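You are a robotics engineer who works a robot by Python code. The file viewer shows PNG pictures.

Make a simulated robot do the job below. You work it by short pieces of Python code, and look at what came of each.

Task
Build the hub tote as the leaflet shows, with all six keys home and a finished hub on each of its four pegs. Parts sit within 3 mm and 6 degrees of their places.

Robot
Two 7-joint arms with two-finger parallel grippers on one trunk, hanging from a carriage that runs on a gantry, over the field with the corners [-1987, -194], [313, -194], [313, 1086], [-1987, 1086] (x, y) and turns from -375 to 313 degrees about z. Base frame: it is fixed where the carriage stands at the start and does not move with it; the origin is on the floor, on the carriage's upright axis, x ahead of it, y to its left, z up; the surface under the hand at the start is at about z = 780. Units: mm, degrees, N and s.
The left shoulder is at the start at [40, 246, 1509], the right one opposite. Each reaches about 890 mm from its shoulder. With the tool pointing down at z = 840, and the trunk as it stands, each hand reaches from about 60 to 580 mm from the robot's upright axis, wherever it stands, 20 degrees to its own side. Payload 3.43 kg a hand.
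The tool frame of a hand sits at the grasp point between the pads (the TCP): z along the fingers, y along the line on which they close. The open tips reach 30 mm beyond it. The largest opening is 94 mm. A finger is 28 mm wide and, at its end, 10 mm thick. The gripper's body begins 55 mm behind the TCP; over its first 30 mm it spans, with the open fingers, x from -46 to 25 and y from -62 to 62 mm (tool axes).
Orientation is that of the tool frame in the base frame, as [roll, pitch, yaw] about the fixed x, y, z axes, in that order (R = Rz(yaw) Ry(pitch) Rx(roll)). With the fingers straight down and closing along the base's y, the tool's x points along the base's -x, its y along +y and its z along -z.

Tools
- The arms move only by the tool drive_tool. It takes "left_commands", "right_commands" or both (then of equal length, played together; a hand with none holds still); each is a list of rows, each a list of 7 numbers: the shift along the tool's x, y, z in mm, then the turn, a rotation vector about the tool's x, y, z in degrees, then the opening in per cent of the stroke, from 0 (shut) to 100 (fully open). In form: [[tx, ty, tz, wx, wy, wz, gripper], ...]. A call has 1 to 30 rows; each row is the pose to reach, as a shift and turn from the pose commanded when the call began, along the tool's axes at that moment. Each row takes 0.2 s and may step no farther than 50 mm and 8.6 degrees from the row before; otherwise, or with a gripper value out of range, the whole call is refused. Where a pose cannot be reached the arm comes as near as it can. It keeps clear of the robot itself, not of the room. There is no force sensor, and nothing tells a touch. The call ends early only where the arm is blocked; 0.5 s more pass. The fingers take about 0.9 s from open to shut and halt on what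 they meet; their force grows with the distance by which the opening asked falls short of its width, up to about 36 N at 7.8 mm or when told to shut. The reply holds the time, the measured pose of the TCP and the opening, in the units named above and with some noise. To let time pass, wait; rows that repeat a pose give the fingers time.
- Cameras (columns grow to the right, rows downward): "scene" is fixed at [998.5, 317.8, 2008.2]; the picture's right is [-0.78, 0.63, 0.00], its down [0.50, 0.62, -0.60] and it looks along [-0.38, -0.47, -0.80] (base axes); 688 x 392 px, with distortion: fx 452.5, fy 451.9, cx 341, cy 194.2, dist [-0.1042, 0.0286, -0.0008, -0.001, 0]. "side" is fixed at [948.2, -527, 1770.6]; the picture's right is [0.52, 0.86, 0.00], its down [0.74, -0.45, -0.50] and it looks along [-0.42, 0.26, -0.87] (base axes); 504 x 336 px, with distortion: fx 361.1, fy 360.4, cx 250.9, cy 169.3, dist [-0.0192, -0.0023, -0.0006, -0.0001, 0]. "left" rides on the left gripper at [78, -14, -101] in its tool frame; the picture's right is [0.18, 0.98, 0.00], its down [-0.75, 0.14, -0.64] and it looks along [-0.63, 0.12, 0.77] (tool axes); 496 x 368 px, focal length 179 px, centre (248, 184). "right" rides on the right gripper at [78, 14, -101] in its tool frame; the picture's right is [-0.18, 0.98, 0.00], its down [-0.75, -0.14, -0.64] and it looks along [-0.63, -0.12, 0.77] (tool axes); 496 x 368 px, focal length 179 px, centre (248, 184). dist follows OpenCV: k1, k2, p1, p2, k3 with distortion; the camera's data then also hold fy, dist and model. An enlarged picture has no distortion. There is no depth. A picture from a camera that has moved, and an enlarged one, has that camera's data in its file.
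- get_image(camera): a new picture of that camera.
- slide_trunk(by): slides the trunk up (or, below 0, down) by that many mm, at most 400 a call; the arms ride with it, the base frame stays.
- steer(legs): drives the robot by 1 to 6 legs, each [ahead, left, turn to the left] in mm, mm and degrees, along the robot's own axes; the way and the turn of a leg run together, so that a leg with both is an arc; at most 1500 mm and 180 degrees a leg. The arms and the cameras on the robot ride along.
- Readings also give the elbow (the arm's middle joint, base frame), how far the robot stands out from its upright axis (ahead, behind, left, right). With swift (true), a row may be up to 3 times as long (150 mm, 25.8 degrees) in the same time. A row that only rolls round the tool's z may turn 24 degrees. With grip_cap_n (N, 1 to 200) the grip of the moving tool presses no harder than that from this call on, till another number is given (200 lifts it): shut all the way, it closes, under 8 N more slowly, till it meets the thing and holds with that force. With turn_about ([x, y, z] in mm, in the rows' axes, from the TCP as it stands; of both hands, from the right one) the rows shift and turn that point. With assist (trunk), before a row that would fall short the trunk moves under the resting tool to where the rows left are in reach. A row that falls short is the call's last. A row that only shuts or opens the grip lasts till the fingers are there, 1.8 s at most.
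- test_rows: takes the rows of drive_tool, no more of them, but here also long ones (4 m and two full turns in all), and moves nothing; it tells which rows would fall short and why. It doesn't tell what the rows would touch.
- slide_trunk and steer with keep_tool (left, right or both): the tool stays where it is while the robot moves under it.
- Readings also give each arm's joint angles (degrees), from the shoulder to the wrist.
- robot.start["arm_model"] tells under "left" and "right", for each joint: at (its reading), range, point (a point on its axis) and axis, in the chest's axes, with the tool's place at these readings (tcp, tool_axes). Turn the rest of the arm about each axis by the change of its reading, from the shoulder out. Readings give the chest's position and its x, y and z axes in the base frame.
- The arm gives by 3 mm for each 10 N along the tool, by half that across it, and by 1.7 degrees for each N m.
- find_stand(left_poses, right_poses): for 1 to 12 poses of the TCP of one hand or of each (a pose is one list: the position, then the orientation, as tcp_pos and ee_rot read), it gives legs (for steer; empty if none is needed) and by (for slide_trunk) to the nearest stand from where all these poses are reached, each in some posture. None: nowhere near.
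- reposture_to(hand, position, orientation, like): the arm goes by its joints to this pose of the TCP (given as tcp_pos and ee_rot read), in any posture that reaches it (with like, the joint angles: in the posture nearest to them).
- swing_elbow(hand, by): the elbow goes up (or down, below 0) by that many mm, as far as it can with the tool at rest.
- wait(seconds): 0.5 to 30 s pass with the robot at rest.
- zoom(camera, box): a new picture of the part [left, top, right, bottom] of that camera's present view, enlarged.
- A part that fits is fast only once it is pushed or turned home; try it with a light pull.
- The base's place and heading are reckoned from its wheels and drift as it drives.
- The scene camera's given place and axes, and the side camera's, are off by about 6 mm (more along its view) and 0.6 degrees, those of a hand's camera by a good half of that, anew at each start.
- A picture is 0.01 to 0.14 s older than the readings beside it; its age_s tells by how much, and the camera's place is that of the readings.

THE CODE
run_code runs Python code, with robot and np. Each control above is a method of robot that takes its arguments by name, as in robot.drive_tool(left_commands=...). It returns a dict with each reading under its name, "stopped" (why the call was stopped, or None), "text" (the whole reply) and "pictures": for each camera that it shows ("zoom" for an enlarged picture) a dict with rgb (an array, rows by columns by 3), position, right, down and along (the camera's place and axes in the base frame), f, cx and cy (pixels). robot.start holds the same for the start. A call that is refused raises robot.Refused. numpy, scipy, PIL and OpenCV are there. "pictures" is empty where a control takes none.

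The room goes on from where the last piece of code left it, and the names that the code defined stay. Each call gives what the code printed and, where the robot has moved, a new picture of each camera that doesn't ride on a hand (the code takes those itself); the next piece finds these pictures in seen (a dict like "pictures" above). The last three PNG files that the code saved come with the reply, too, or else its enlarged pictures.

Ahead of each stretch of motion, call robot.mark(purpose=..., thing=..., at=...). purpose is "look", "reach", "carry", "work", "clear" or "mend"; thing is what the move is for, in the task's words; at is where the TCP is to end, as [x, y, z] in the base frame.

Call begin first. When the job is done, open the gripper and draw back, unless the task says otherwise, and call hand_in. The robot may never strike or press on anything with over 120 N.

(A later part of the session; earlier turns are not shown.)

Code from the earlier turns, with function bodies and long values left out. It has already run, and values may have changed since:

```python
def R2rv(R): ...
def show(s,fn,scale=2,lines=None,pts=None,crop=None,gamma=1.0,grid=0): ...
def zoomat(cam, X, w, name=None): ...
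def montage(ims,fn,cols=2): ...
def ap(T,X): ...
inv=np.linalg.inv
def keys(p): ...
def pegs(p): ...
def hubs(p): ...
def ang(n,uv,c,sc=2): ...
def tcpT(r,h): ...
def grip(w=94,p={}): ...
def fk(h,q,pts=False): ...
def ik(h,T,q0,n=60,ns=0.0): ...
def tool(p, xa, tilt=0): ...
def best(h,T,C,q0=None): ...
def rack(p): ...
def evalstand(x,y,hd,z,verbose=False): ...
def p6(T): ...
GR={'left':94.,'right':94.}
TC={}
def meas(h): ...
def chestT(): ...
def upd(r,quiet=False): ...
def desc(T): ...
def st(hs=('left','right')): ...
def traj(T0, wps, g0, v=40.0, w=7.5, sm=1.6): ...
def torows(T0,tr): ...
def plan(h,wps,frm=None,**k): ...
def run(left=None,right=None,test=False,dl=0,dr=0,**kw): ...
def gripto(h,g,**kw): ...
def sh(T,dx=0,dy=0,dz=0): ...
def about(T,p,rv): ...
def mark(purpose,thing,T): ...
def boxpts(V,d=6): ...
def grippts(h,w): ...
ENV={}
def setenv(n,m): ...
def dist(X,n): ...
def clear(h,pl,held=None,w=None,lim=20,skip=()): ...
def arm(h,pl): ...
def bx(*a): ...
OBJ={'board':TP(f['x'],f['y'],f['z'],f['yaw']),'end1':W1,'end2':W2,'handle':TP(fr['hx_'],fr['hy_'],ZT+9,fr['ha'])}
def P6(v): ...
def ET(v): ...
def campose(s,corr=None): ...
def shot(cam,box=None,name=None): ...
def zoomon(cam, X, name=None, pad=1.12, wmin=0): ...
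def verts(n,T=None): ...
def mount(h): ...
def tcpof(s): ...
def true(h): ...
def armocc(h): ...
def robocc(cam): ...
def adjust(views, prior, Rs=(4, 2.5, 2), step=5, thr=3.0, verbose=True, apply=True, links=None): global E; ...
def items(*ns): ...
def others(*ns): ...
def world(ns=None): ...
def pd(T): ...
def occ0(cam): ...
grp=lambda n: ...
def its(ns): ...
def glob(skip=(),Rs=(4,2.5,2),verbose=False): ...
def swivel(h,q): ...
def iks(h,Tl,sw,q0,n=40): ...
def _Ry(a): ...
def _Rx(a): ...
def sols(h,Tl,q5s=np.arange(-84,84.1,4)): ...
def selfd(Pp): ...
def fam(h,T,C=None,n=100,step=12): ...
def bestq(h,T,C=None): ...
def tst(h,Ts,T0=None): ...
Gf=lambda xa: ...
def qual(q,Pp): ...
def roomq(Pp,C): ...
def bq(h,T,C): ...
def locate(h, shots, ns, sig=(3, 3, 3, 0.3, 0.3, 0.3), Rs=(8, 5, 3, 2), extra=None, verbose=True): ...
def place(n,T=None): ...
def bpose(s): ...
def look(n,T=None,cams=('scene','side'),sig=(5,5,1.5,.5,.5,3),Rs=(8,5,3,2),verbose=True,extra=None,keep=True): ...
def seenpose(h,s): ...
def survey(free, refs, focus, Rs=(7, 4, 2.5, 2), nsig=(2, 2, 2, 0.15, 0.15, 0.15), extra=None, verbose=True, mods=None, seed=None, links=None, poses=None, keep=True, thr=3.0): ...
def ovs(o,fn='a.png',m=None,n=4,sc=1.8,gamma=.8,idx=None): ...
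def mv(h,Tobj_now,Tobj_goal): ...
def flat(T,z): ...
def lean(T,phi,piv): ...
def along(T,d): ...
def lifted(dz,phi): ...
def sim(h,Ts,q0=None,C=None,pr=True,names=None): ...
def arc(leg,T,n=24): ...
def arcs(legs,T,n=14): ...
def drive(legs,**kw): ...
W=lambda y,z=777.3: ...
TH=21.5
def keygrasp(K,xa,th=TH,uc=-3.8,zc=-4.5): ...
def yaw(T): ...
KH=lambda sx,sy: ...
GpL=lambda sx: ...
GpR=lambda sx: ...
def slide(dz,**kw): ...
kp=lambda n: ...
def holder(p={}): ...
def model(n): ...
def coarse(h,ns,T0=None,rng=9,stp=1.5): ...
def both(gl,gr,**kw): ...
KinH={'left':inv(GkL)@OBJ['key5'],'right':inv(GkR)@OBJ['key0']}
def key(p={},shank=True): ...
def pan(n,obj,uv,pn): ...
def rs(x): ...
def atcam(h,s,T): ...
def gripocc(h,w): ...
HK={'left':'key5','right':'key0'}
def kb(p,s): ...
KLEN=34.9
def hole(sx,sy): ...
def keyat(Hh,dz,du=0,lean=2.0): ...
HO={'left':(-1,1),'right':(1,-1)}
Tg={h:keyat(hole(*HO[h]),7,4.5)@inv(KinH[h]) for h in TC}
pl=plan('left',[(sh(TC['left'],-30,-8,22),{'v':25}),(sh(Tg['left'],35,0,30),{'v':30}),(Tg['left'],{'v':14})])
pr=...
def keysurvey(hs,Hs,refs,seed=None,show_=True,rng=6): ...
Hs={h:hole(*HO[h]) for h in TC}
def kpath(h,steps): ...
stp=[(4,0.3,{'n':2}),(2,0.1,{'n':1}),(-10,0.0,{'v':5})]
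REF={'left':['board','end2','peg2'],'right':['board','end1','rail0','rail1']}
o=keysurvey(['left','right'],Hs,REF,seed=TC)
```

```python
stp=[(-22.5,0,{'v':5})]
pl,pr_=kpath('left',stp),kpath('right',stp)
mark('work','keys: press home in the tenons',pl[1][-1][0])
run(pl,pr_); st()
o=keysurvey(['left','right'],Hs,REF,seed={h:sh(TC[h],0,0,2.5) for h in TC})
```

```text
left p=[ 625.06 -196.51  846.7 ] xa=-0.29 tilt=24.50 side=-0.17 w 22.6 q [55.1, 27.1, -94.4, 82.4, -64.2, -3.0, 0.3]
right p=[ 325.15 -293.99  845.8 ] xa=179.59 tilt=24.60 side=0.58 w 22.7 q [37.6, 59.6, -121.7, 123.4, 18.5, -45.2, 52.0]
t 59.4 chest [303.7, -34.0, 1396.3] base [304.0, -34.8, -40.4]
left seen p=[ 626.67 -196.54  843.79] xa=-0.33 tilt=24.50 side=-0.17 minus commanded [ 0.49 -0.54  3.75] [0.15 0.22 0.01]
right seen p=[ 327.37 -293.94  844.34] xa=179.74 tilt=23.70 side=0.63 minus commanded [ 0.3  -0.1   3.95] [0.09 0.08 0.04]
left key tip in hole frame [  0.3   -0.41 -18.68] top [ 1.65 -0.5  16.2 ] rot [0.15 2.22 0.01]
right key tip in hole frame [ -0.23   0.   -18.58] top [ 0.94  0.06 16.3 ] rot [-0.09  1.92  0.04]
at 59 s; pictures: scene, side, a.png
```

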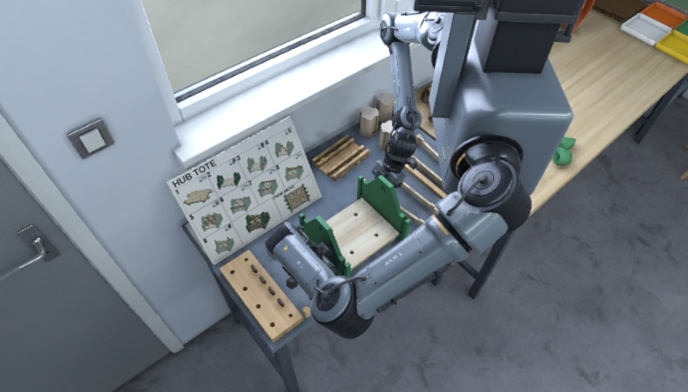

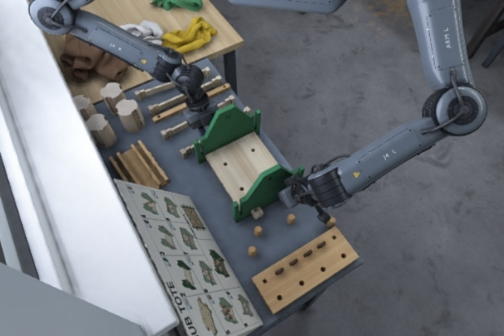

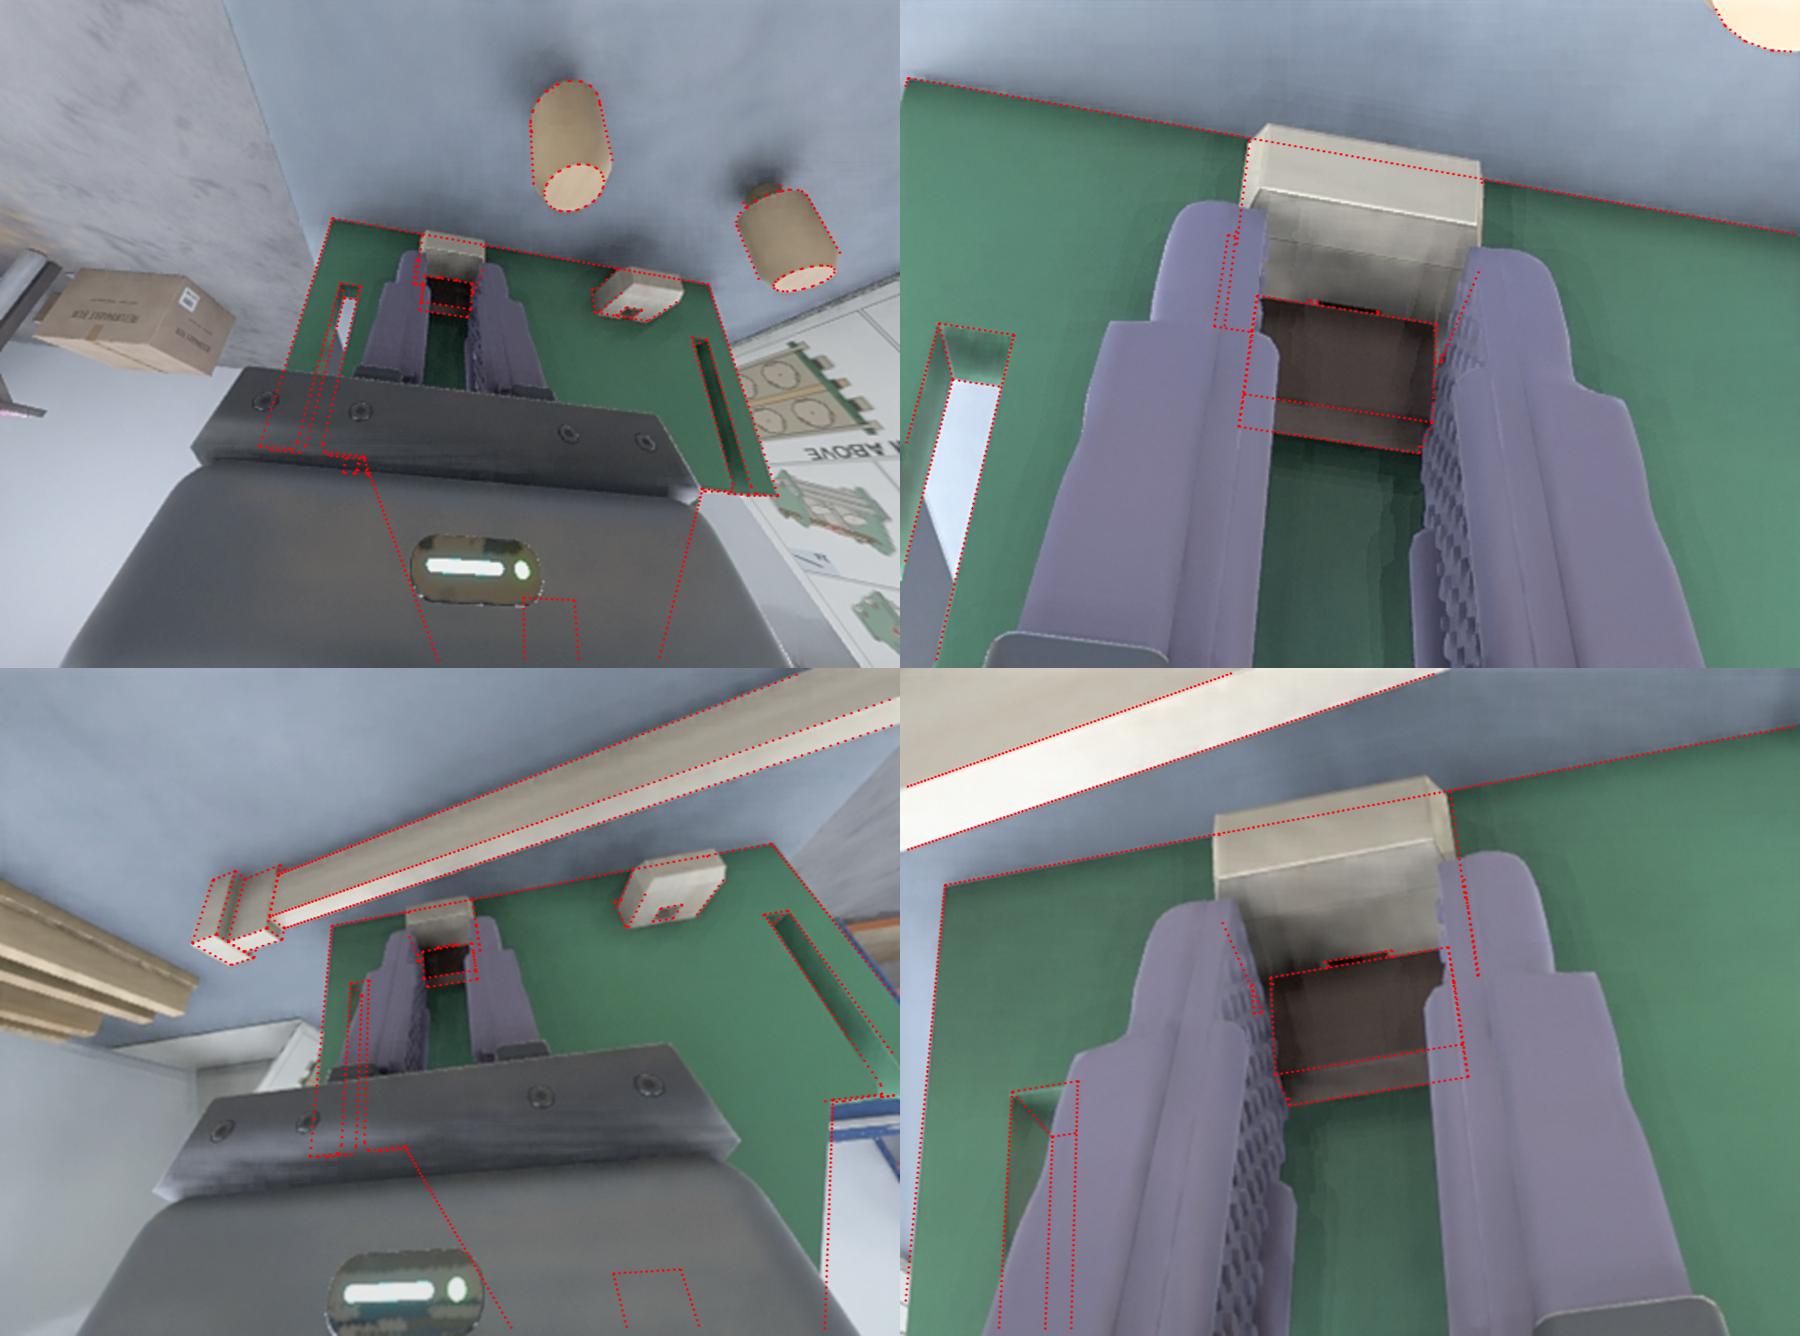

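```python
z0={h:zoomat(h,ap(Hs[h],[4,0,2]),83) for h in('left','right')}
stp=[(-15.8,0,{'v':7})]
pl,pr_=kpath('left',stp),kpath('right',stp)
mark('work','keys: check with a light pull',pl[1][-1][0])
run(pl,pr_); st()
o=keysurvey(['left','right'],Hs,REF,seed=TC)
z1={h:zoomat(h,ap(Hs[h],[4,0,2]),83) for h in('left','right')}
montage([show(z[h],None,1.6,gamma=.6) for h in('left','right') for z in(z0,z1)],'b.png')
```

```text
left p=[ 623.86 -195.71  850.  ] xa=-0.15 tilt=24.10 side=-0.08 w 22.6 q [55.2, 27.5, -94.1, 83.5, -64.4, -3.7, 1.1]
right p=[ 325.65 -293.79  849.2 ] xa=179.64 tilt=24.40 side=0.50 w 22.7 q [37.8, 60.0, -121.5, 124.2, 18.0, -45.7, 51.9]
t 60.2 chest [303.9, -33.9, 1395.6] base [304.1, -34.8, -40.4]
left seen p=[ 626.29 -196.31  846.73] xa=-0.25 tilt=24.21 side=-0.04 minus commanded [ 0.11 -0.31 -0.02] [ 0.01 -0.07  0.09]
right seen p=[ 327.49 -293.95  847.46] xa=179.79 tilt=23.52 side=0.55 minus commanded [ 0.43 -0.11  0.37] [0.01 0.26 0.09]
left key tip in hole frame [  0.18  -0.33 -15.84] top [ 1.35 -0.34 19.04] rot [0.01 1.93 0.09]
right key tip in hole frame [ -0.19   0.07 -15.52] top [ 0.87  0.07 19.36] rot [-0.    1.74  0.09]
at 60 s; pictures: scene, side, a.png, b.png
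```

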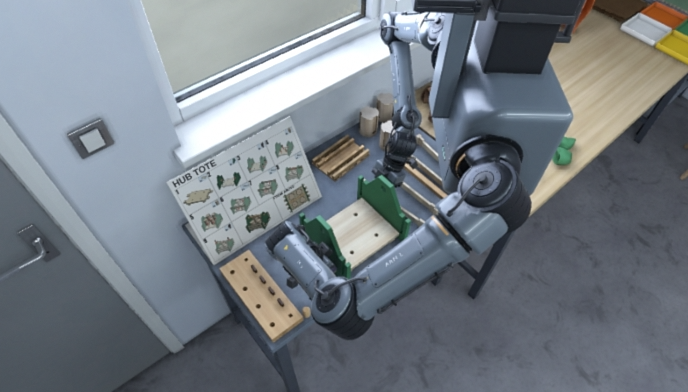

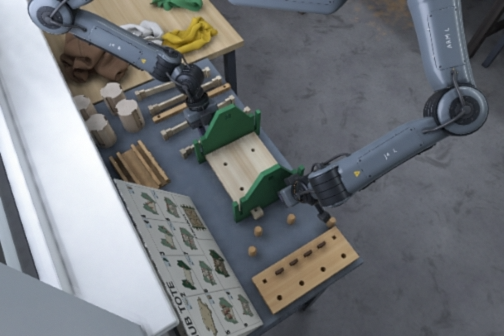

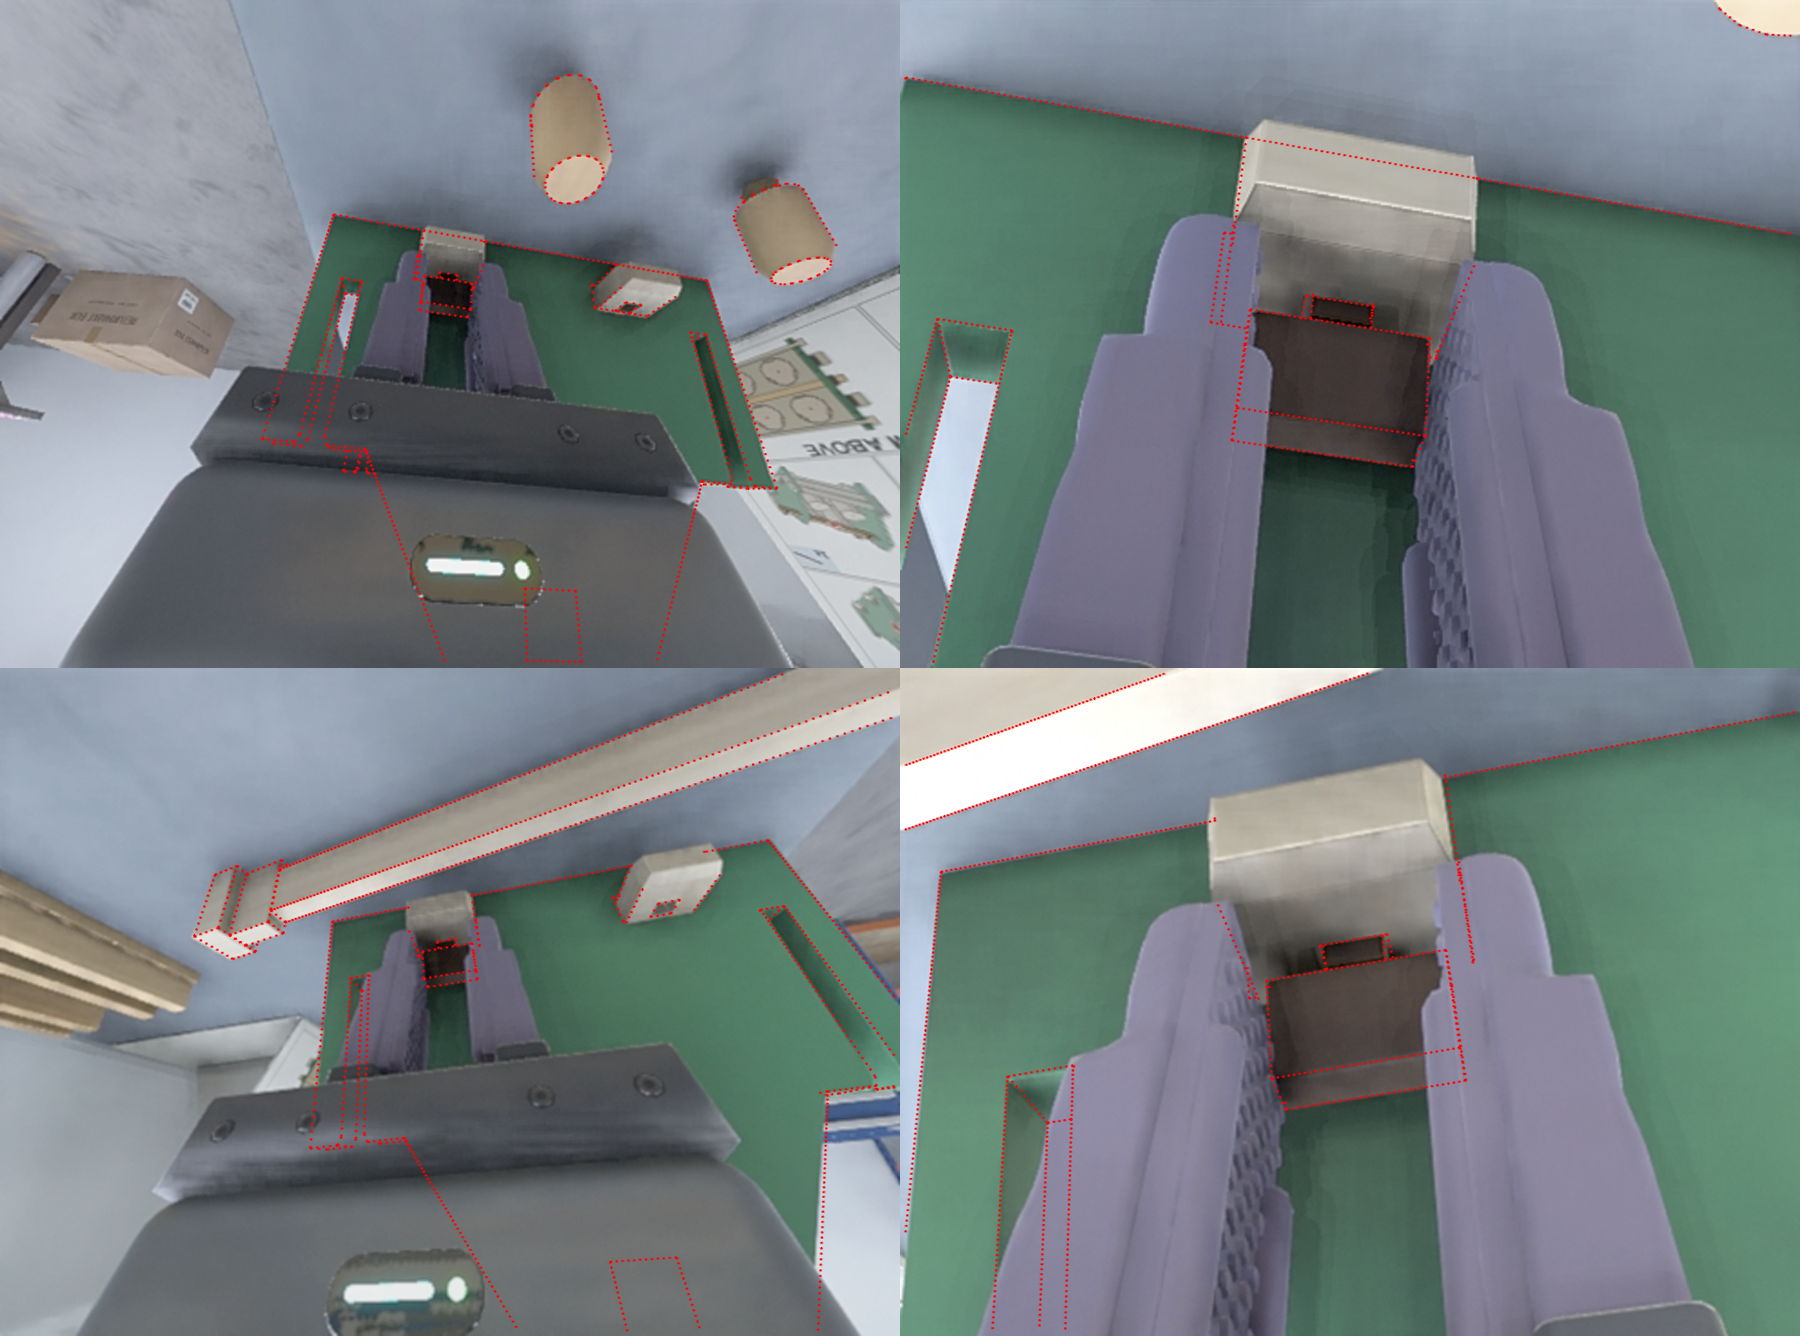

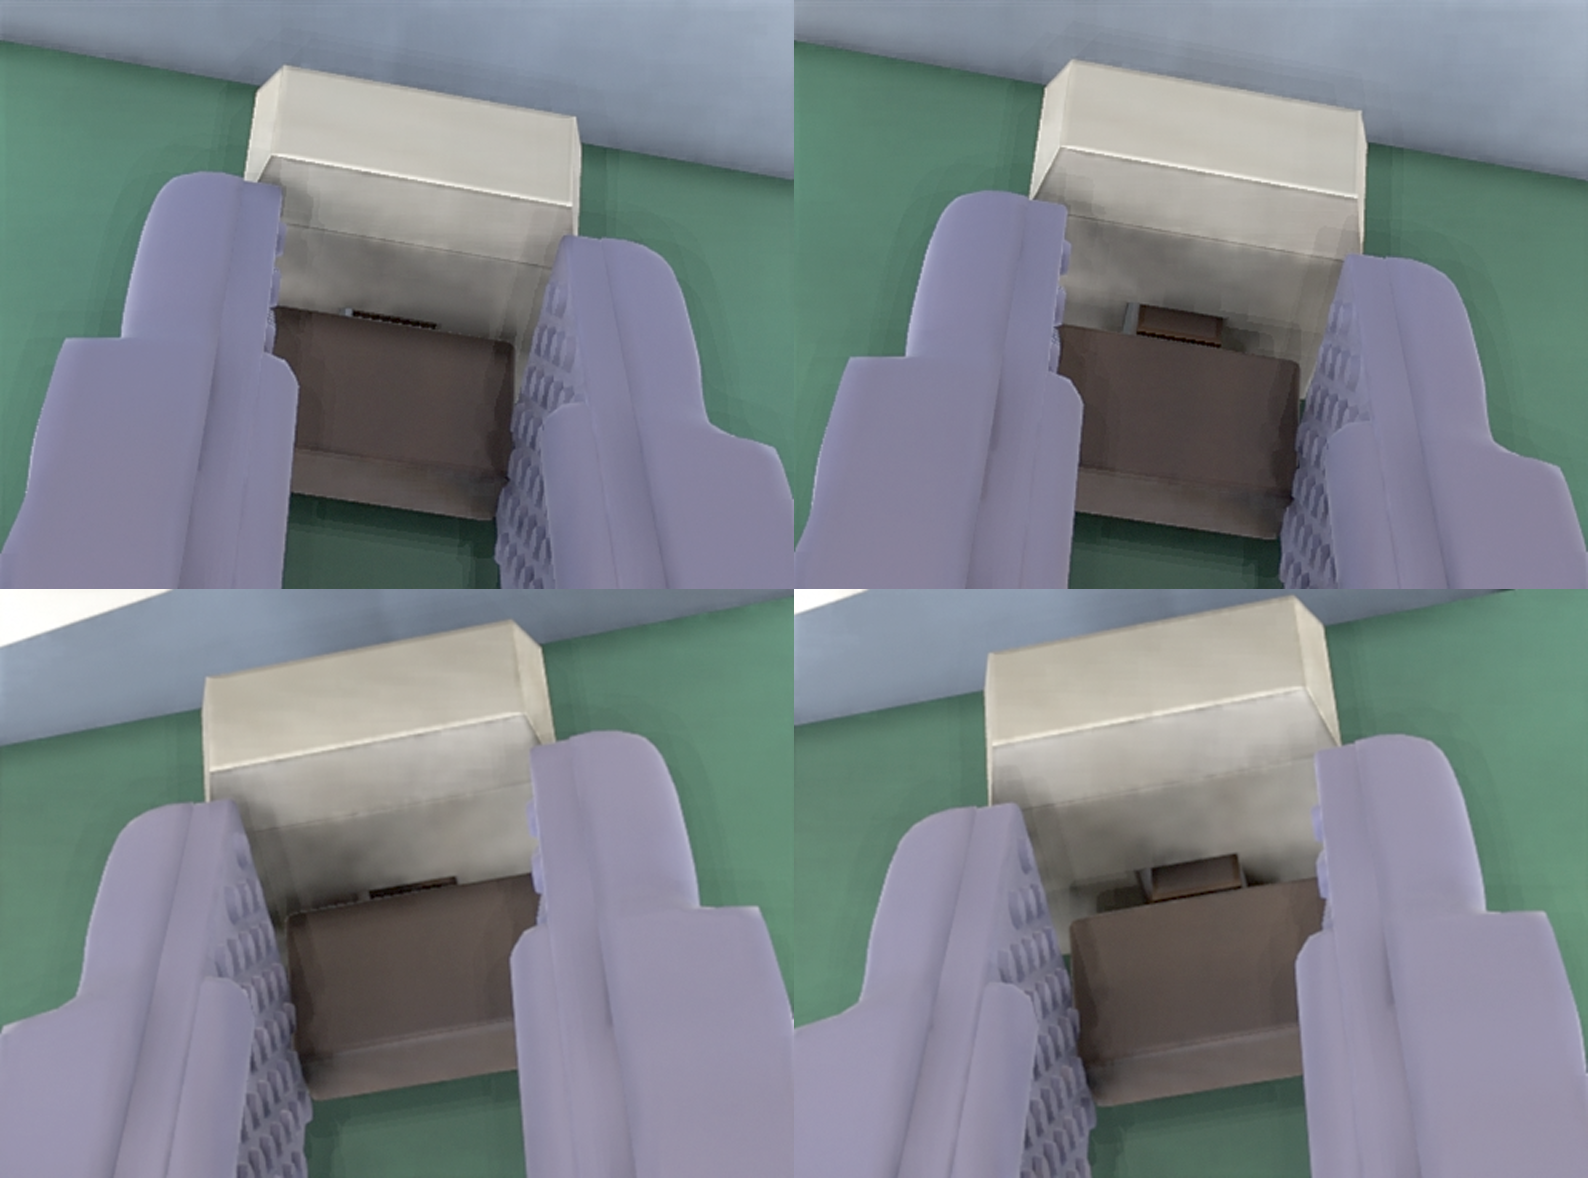

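```python
stp=[(-20.0,0,{'v':7})]
pl,pr_=kpath('left',stp),kpath('right',stp)
mark('work','keys: press home in the tenons',pl[1][-1][0])
run(pl,pr_)
mark('clear','keys',TC['left'])
both(33,33); st()
for h in('left','right'): place(HK[h],keyat(Hs[h],-19.2,0,0))
o=survey({HK[h]:(1,1,1.5,2,2,2) for h in HK},sorted({r for h in REF for r in REF[h]}),{h:[None,ap(Hs[h],[[x,y,z] for x in(-6,25) for y in(-22,22) for z in(-14,42)])] for h in HK},nsig=(1.5,1.5,1.5,.2,.2,.3),Rs=(4,3,2.5,2),seed=TC,verbose=False)
for h in HK: d=inv(Hs[h])@OBJ[HK[h]]; print(h,'top in hole frame',d[:3,3],R2rv(d[:3,:3]))
z1={h:zoomat(h,ap(Hs[h],[4,0,2]),83) for h in('left','right')}
montage([show(z[h],None,1.6,gamma=.6) for h in('left','right') for z in(z0,z1)],'b.png')
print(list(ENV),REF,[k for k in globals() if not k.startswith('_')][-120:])
```

```text
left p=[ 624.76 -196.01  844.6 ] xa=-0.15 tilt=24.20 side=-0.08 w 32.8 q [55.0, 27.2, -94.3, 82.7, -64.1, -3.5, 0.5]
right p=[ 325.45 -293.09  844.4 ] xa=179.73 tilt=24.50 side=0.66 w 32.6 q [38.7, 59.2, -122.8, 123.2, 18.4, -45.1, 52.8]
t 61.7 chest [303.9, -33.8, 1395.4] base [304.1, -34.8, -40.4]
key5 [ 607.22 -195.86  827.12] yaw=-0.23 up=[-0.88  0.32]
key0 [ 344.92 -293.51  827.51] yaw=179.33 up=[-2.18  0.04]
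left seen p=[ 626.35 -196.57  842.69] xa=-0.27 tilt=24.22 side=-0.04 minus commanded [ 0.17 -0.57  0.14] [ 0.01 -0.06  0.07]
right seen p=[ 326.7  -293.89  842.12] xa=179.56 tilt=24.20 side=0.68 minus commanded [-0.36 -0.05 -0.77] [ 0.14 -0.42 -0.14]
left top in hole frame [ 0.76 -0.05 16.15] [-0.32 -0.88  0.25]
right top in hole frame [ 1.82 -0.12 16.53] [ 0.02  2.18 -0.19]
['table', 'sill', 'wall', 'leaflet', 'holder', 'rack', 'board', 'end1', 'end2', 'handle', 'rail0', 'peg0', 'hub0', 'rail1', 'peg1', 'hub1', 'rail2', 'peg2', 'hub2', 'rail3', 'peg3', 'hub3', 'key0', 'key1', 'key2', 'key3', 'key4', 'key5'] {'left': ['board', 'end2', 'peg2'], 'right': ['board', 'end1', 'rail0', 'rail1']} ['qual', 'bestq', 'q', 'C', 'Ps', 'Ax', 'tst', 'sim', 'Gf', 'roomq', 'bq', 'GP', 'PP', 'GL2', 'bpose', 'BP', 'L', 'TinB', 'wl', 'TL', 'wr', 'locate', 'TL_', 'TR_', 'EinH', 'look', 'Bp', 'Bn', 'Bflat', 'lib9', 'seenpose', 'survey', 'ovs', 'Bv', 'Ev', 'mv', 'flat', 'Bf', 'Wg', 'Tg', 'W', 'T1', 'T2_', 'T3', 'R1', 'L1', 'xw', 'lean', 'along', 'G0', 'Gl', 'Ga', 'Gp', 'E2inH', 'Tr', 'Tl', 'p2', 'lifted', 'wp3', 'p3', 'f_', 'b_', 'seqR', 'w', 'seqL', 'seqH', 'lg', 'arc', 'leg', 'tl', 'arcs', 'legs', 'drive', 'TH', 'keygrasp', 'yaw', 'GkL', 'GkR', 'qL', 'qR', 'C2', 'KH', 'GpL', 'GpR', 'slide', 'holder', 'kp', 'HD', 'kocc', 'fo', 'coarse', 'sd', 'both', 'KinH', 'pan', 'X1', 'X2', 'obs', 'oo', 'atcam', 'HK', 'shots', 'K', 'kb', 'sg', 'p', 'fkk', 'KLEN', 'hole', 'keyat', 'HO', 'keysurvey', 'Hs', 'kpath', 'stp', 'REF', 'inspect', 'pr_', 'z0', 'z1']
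at 62 s; pictures: scene, side, b.png
```

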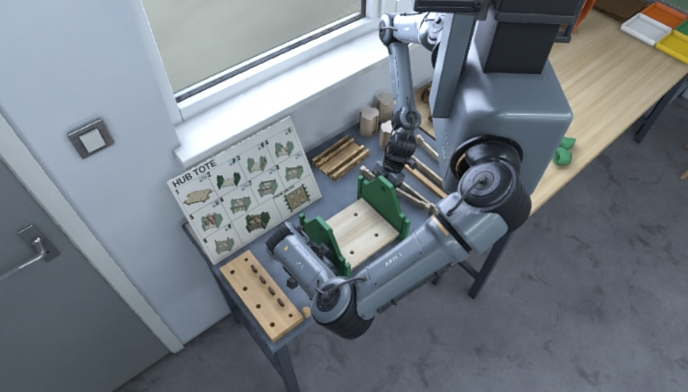

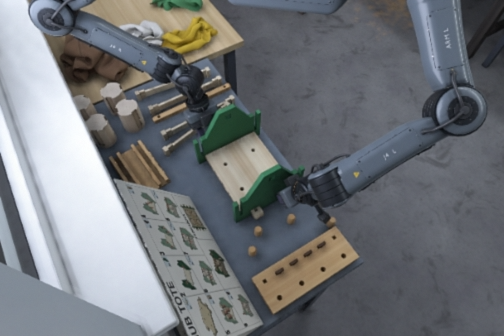

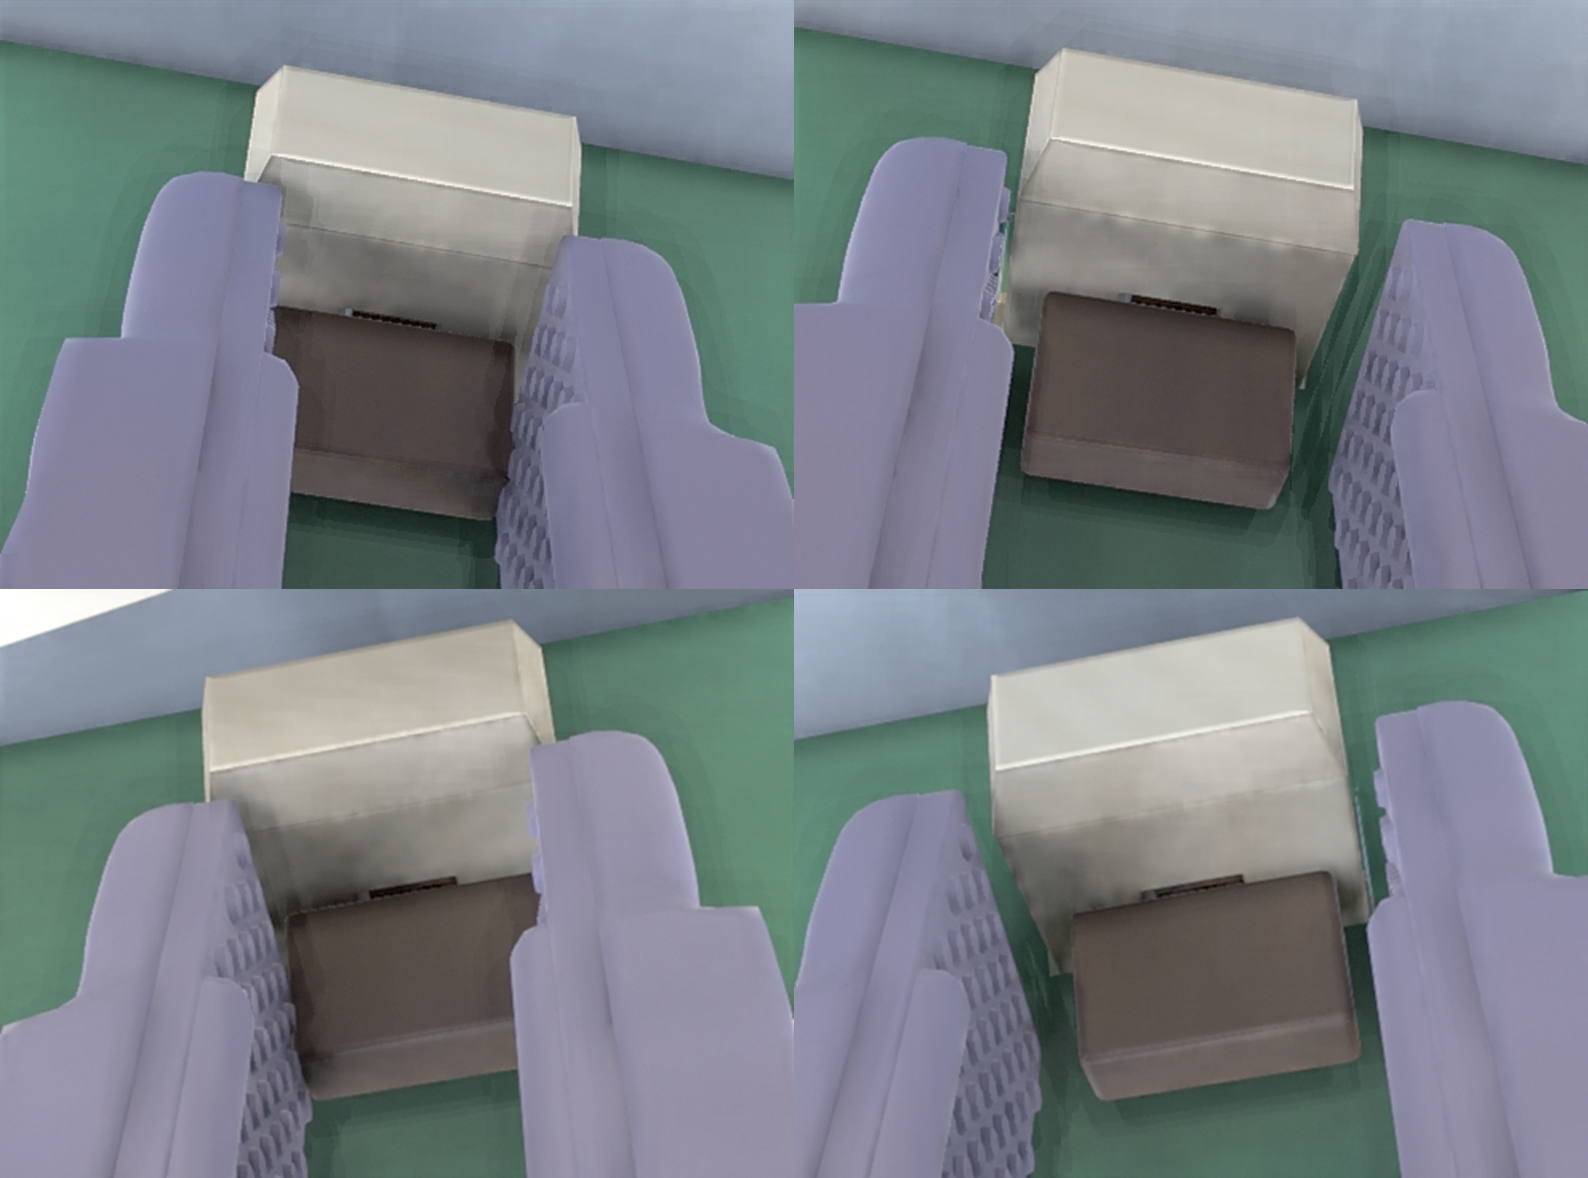

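```python
for h in HK: place(HK[h],keyat(Hs[h],-18.9,0.2,0)); TC[h]=o[h]
HK={'left':'key4','right':'key1'}
for n in('key1','key2','key3','key4'): print(n,pd(OBJ[n]))
print(TH)
def kg(h): 
    K=OBJ[HK[h]]; y=yaw(K); y=(y+90)%180-90
    return keygrasp(K,y+(0 if h=='left' else 180),21.5,-3.6,-3.5)
Gk={h:kg(h) for h in HK}; Gp={h:sh(Gk[h],0,0,27) for h in HK}
for h in HK: print(desc(Gk[h]))
pl=plan('left',[(sh(TC['left'],5,0,22),{'v':22}),(sh(TC['left'],25,0,48),{'g':35}),(sh(Gp['left'],-15,0,12),{}),(Gp['left'],{'v':20})])
R_=TC['right']
def rp(x,y,z,T): T=T.copy(); T[:3,3]=[x,y,z]; return T
pr_=plan('right',[(sh(R_,-5,0,22),{'v':22}),(rp(312,-315,900,R_),{'g':35}),(rp(300,-400,912,R_),{}),(rp(330,-412,912,R_),{}),(rp(660,-412,912,Gp['right']),{'v':46}),(sh(Gp['right'],-10,-8,14),{}),(Gp['right'],{'v':20})])
clear('left',pl); clear('right',pr_)
run(pl,pr_,test=True)
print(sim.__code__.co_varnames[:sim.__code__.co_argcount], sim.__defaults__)
```

```text
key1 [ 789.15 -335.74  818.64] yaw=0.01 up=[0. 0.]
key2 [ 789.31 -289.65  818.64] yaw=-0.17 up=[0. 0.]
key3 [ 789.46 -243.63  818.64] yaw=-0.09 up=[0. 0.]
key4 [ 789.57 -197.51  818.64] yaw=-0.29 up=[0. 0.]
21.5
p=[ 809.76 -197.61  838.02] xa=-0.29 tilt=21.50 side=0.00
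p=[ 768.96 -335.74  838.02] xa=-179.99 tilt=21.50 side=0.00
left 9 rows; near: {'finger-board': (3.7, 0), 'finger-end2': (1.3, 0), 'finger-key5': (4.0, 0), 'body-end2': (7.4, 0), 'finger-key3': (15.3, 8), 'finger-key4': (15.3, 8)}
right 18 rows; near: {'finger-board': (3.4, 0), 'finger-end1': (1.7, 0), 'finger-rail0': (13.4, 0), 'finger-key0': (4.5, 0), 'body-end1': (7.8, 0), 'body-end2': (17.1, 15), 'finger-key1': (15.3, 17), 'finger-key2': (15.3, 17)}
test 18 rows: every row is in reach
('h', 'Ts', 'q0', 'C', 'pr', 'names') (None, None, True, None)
at 62 s; pictures: scene, side
```

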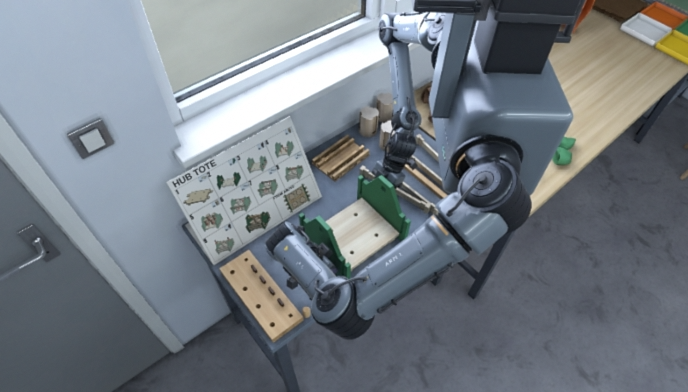

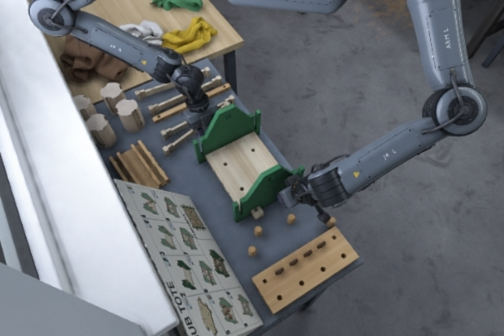

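```python
pr_=plan('right',[(sh(R_,-5,0,22),{'v':22}),(rp(312,-315,900,R_),{'g':35}),(rp(300,-400,912,R_),{}),(rp(330,-412,912,R_),{}),(rp(700,-412,912,Gp['right']),{'v':46}),(sh(Gp['right'],-5,-8,14),{}),(Gp['right'],{'v':20})])
clear('right',pr_)
mark('reach','keys',Gp['right'])
run(pl,pr_); st()
KR={'left':['holder','key3','key4','peg3'],'right':['holder','key1','key2','peg0']}
print([n for n in OBJ])
sd={h:coarse(h,KR[h],rng=6) for h in KR}
o=survey({},sorted({n for h in KR for n in KR[h]}),{h:[None,kp(HK[h])] for h in KR},nsig=(1.5,1.5,1.5,.2,.2,.3),Rs=(4,3,2.5,2),seed=sd,verbose=True)
ovs(o,gamma=.7)
```

```text
right 19 rows; near: {'finger-board': (3.1, 0), 'finger-end1': (1.7, 0), 'finger-rail0': (13.3, 0), 'finger-key0': (4.5, 0), 'body-end1': (7.7, 0), 'finger-key1': (15.3, 18), 'finger-key2': (15.3, 18)}
left p=[ 809.76 -197.63  867.6 ] xa=-0.13 tilt=21.40 side=0.17 w 34.8 q [65.7, 24.1, -98.9, 52.8, -69.3, 13.6, -21.4]
right p=[ 769.35 -332.53  871.9 ] xa=-179.74 tilt=21.70 side=-0.09 w 34.6 q [63.9, -0.4, -101.7, 54.2, -43.1, -18.7, 96.9]
t 66.3 chest [304.0, -33.9, 1395.8] base [304.0, -34.8, -40.4]
['board', 'end1', 'end2', 'handle', 'rail0', 'peg0', 'hub0', 'rail1', 'peg1', 'hub1', 'rail2', 'peg2', 'hub2', 'rail3', 'peg3', 'hub3', 'key0', 'key1', 'key2', 'key3', 'key4', 'key5', 'holder']
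left coarse (np.float64(13.831239417095246), array([ 1.5, -1.5,  0. ]))
right coarse (np.float64(12.823107537350044), array([3. , 1.5, 4.5]))
le/holder:222:0.09 le/key1:20:0.46 le/key2:21:0.29 le/key3:17:0.30 le/key4:22:0.19 le/peg0:15:0.25 le/peg3:31:0.45 le/holder:64:0.11 le/key3:59:0.47 le/key4:125:0.31 ri/holder:146:0.23 ri/key1:23:0.29 ri/key2:21:0.24 ri/key3:23:0.35 ri/key4:29:0.30 ri/peg0:30:0.49 ri/holder:123:0.11 ri/key1:113:0.45 ri/key2:29:0.67
  nl [ 0.11 -0.91  0.83 -0.03 -0.03  0.03] +- [0.2  0.24 0.11 0.07 0.06 0.03]
  nr [ 1.03  0.43  0.81  0.17 -0.14 -0.23] +- [0.19 0.32 0.1  0.1  0.06 0.03]
left seen p=[ 810.93 -199.14  863.88] xa=-0.33 tilt=21.53 side=0.02 minus commanded [ 1.17 -1.53 -1.13] [-0.02  0.03 -0.04]
right seen p=[ 772.81 -333.63  869.24] xa=-179.99 tilt=21.29 side=-0.22 minus commanded [3.85 2.11 4.23] [-0.23  0.21  0.  ]
at 66 s; pictures: scene, side, a.png
```

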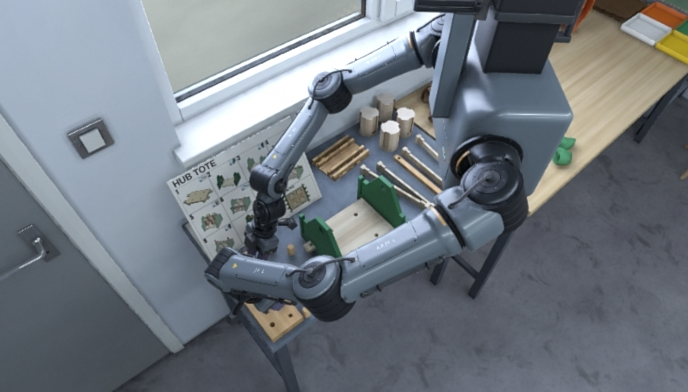

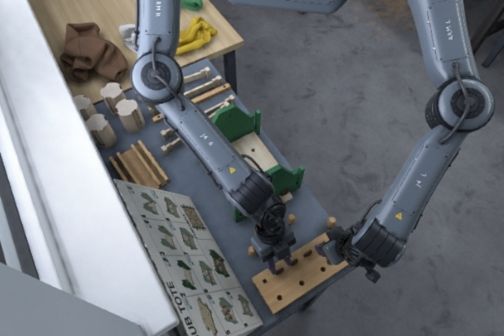

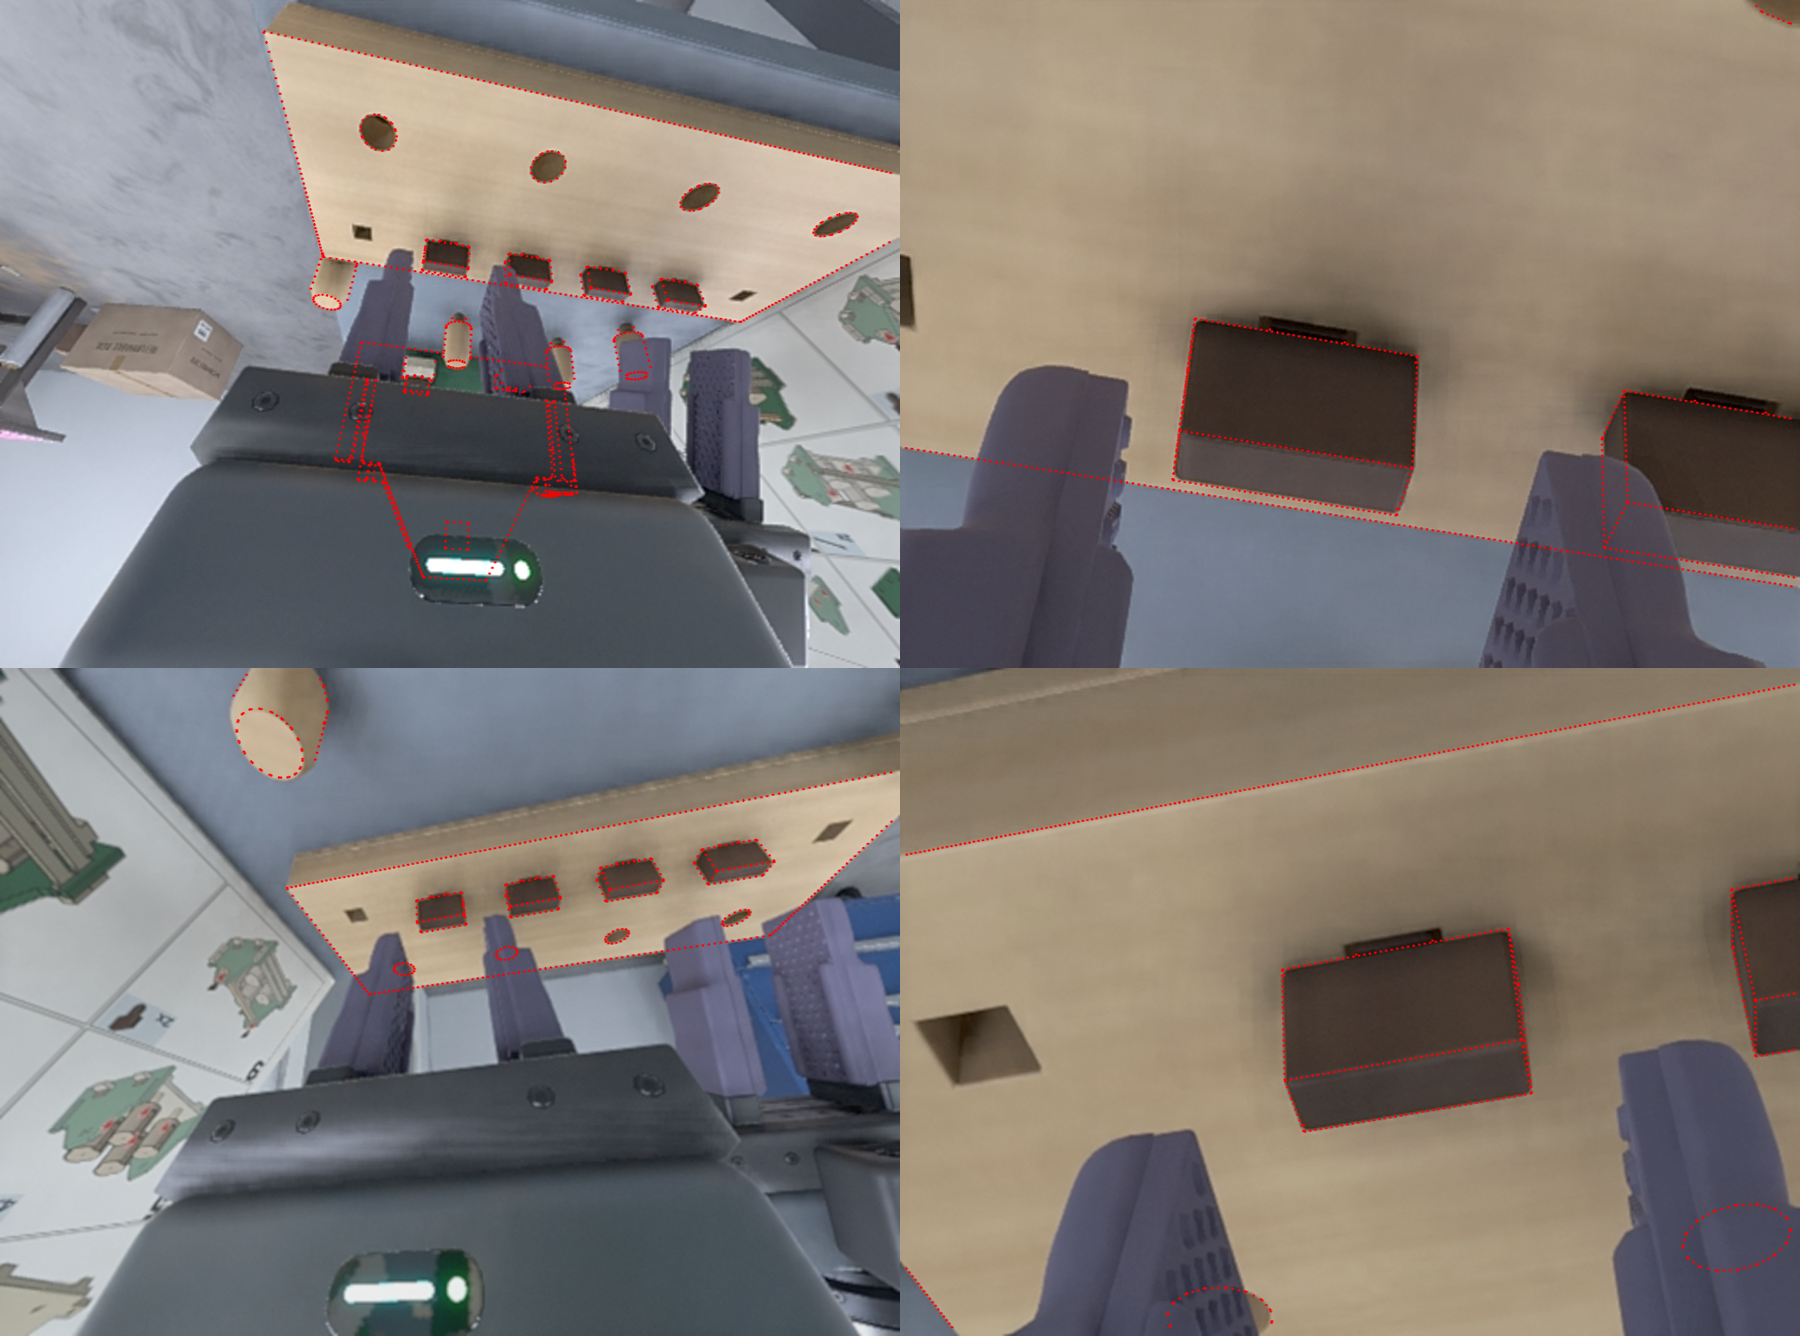

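```python
for h in HK: TC[h]=o[h]
pp={h:plan(h,[(sh(Gk[h],0,0,15),{'v':14}),(Gk[h],{'v':12})],sm=1) for h in HK}
for h in HK: clear(h,pp[h],lim=8)
mark('reach','keys',Gk['right'])
run(pp['left'],pp['right'])
o=survey({},sorted({n for h in KR for n in KR[h]}),{h:[None,kp(HK[h])] for h in KR},nsig=(1.5,1.5,1.5,.2,.2,.3),Rs=(4,3,2.5,2),seed=TC,verbose=False)
ovs(o,gamma=.7)
for h in HK: print(h,'corner vs key top',ap(o[h],[-13.75,0,30])-OBJ[HK[h]][:3,3],'low corner z',ap(o[h],[13.75,0,30])[2])
```

```text
left 4 rows; near: {'finger-key3': (6.7, 1), 'finger-key4': (5.6, 1), 'finger-holder': (2.6, 3)}
right 4 rows; near: {'finger-key1': (5.6, 2), 'finger-key2': (6.6, 1), 'finger-holder': (2.6, 3)}
left seen p=[ 809.29 -197.21  838.95] xa=-0.37 tilt=21.64 side=-0.03 minus commanded [-0.47  0.4   0.93] [ 0.03  0.14 -0.08]
right seen p=[ 768.53 -336.67  836.46] xa=-179.98 tilt=21.89 side=0.13 minus commanded [-0.43 -0.92 -1.56] [ 0.14 -0.39  0.01]
left corner vs key top [-4.12  0.47 -2.51] low corner z 805.9948387455557
right corner vs key top [ 3.33 -0.86 -4.9 ] low corner z 803.4920724870465
at 67 s; pictures: scene, side, a.png
```

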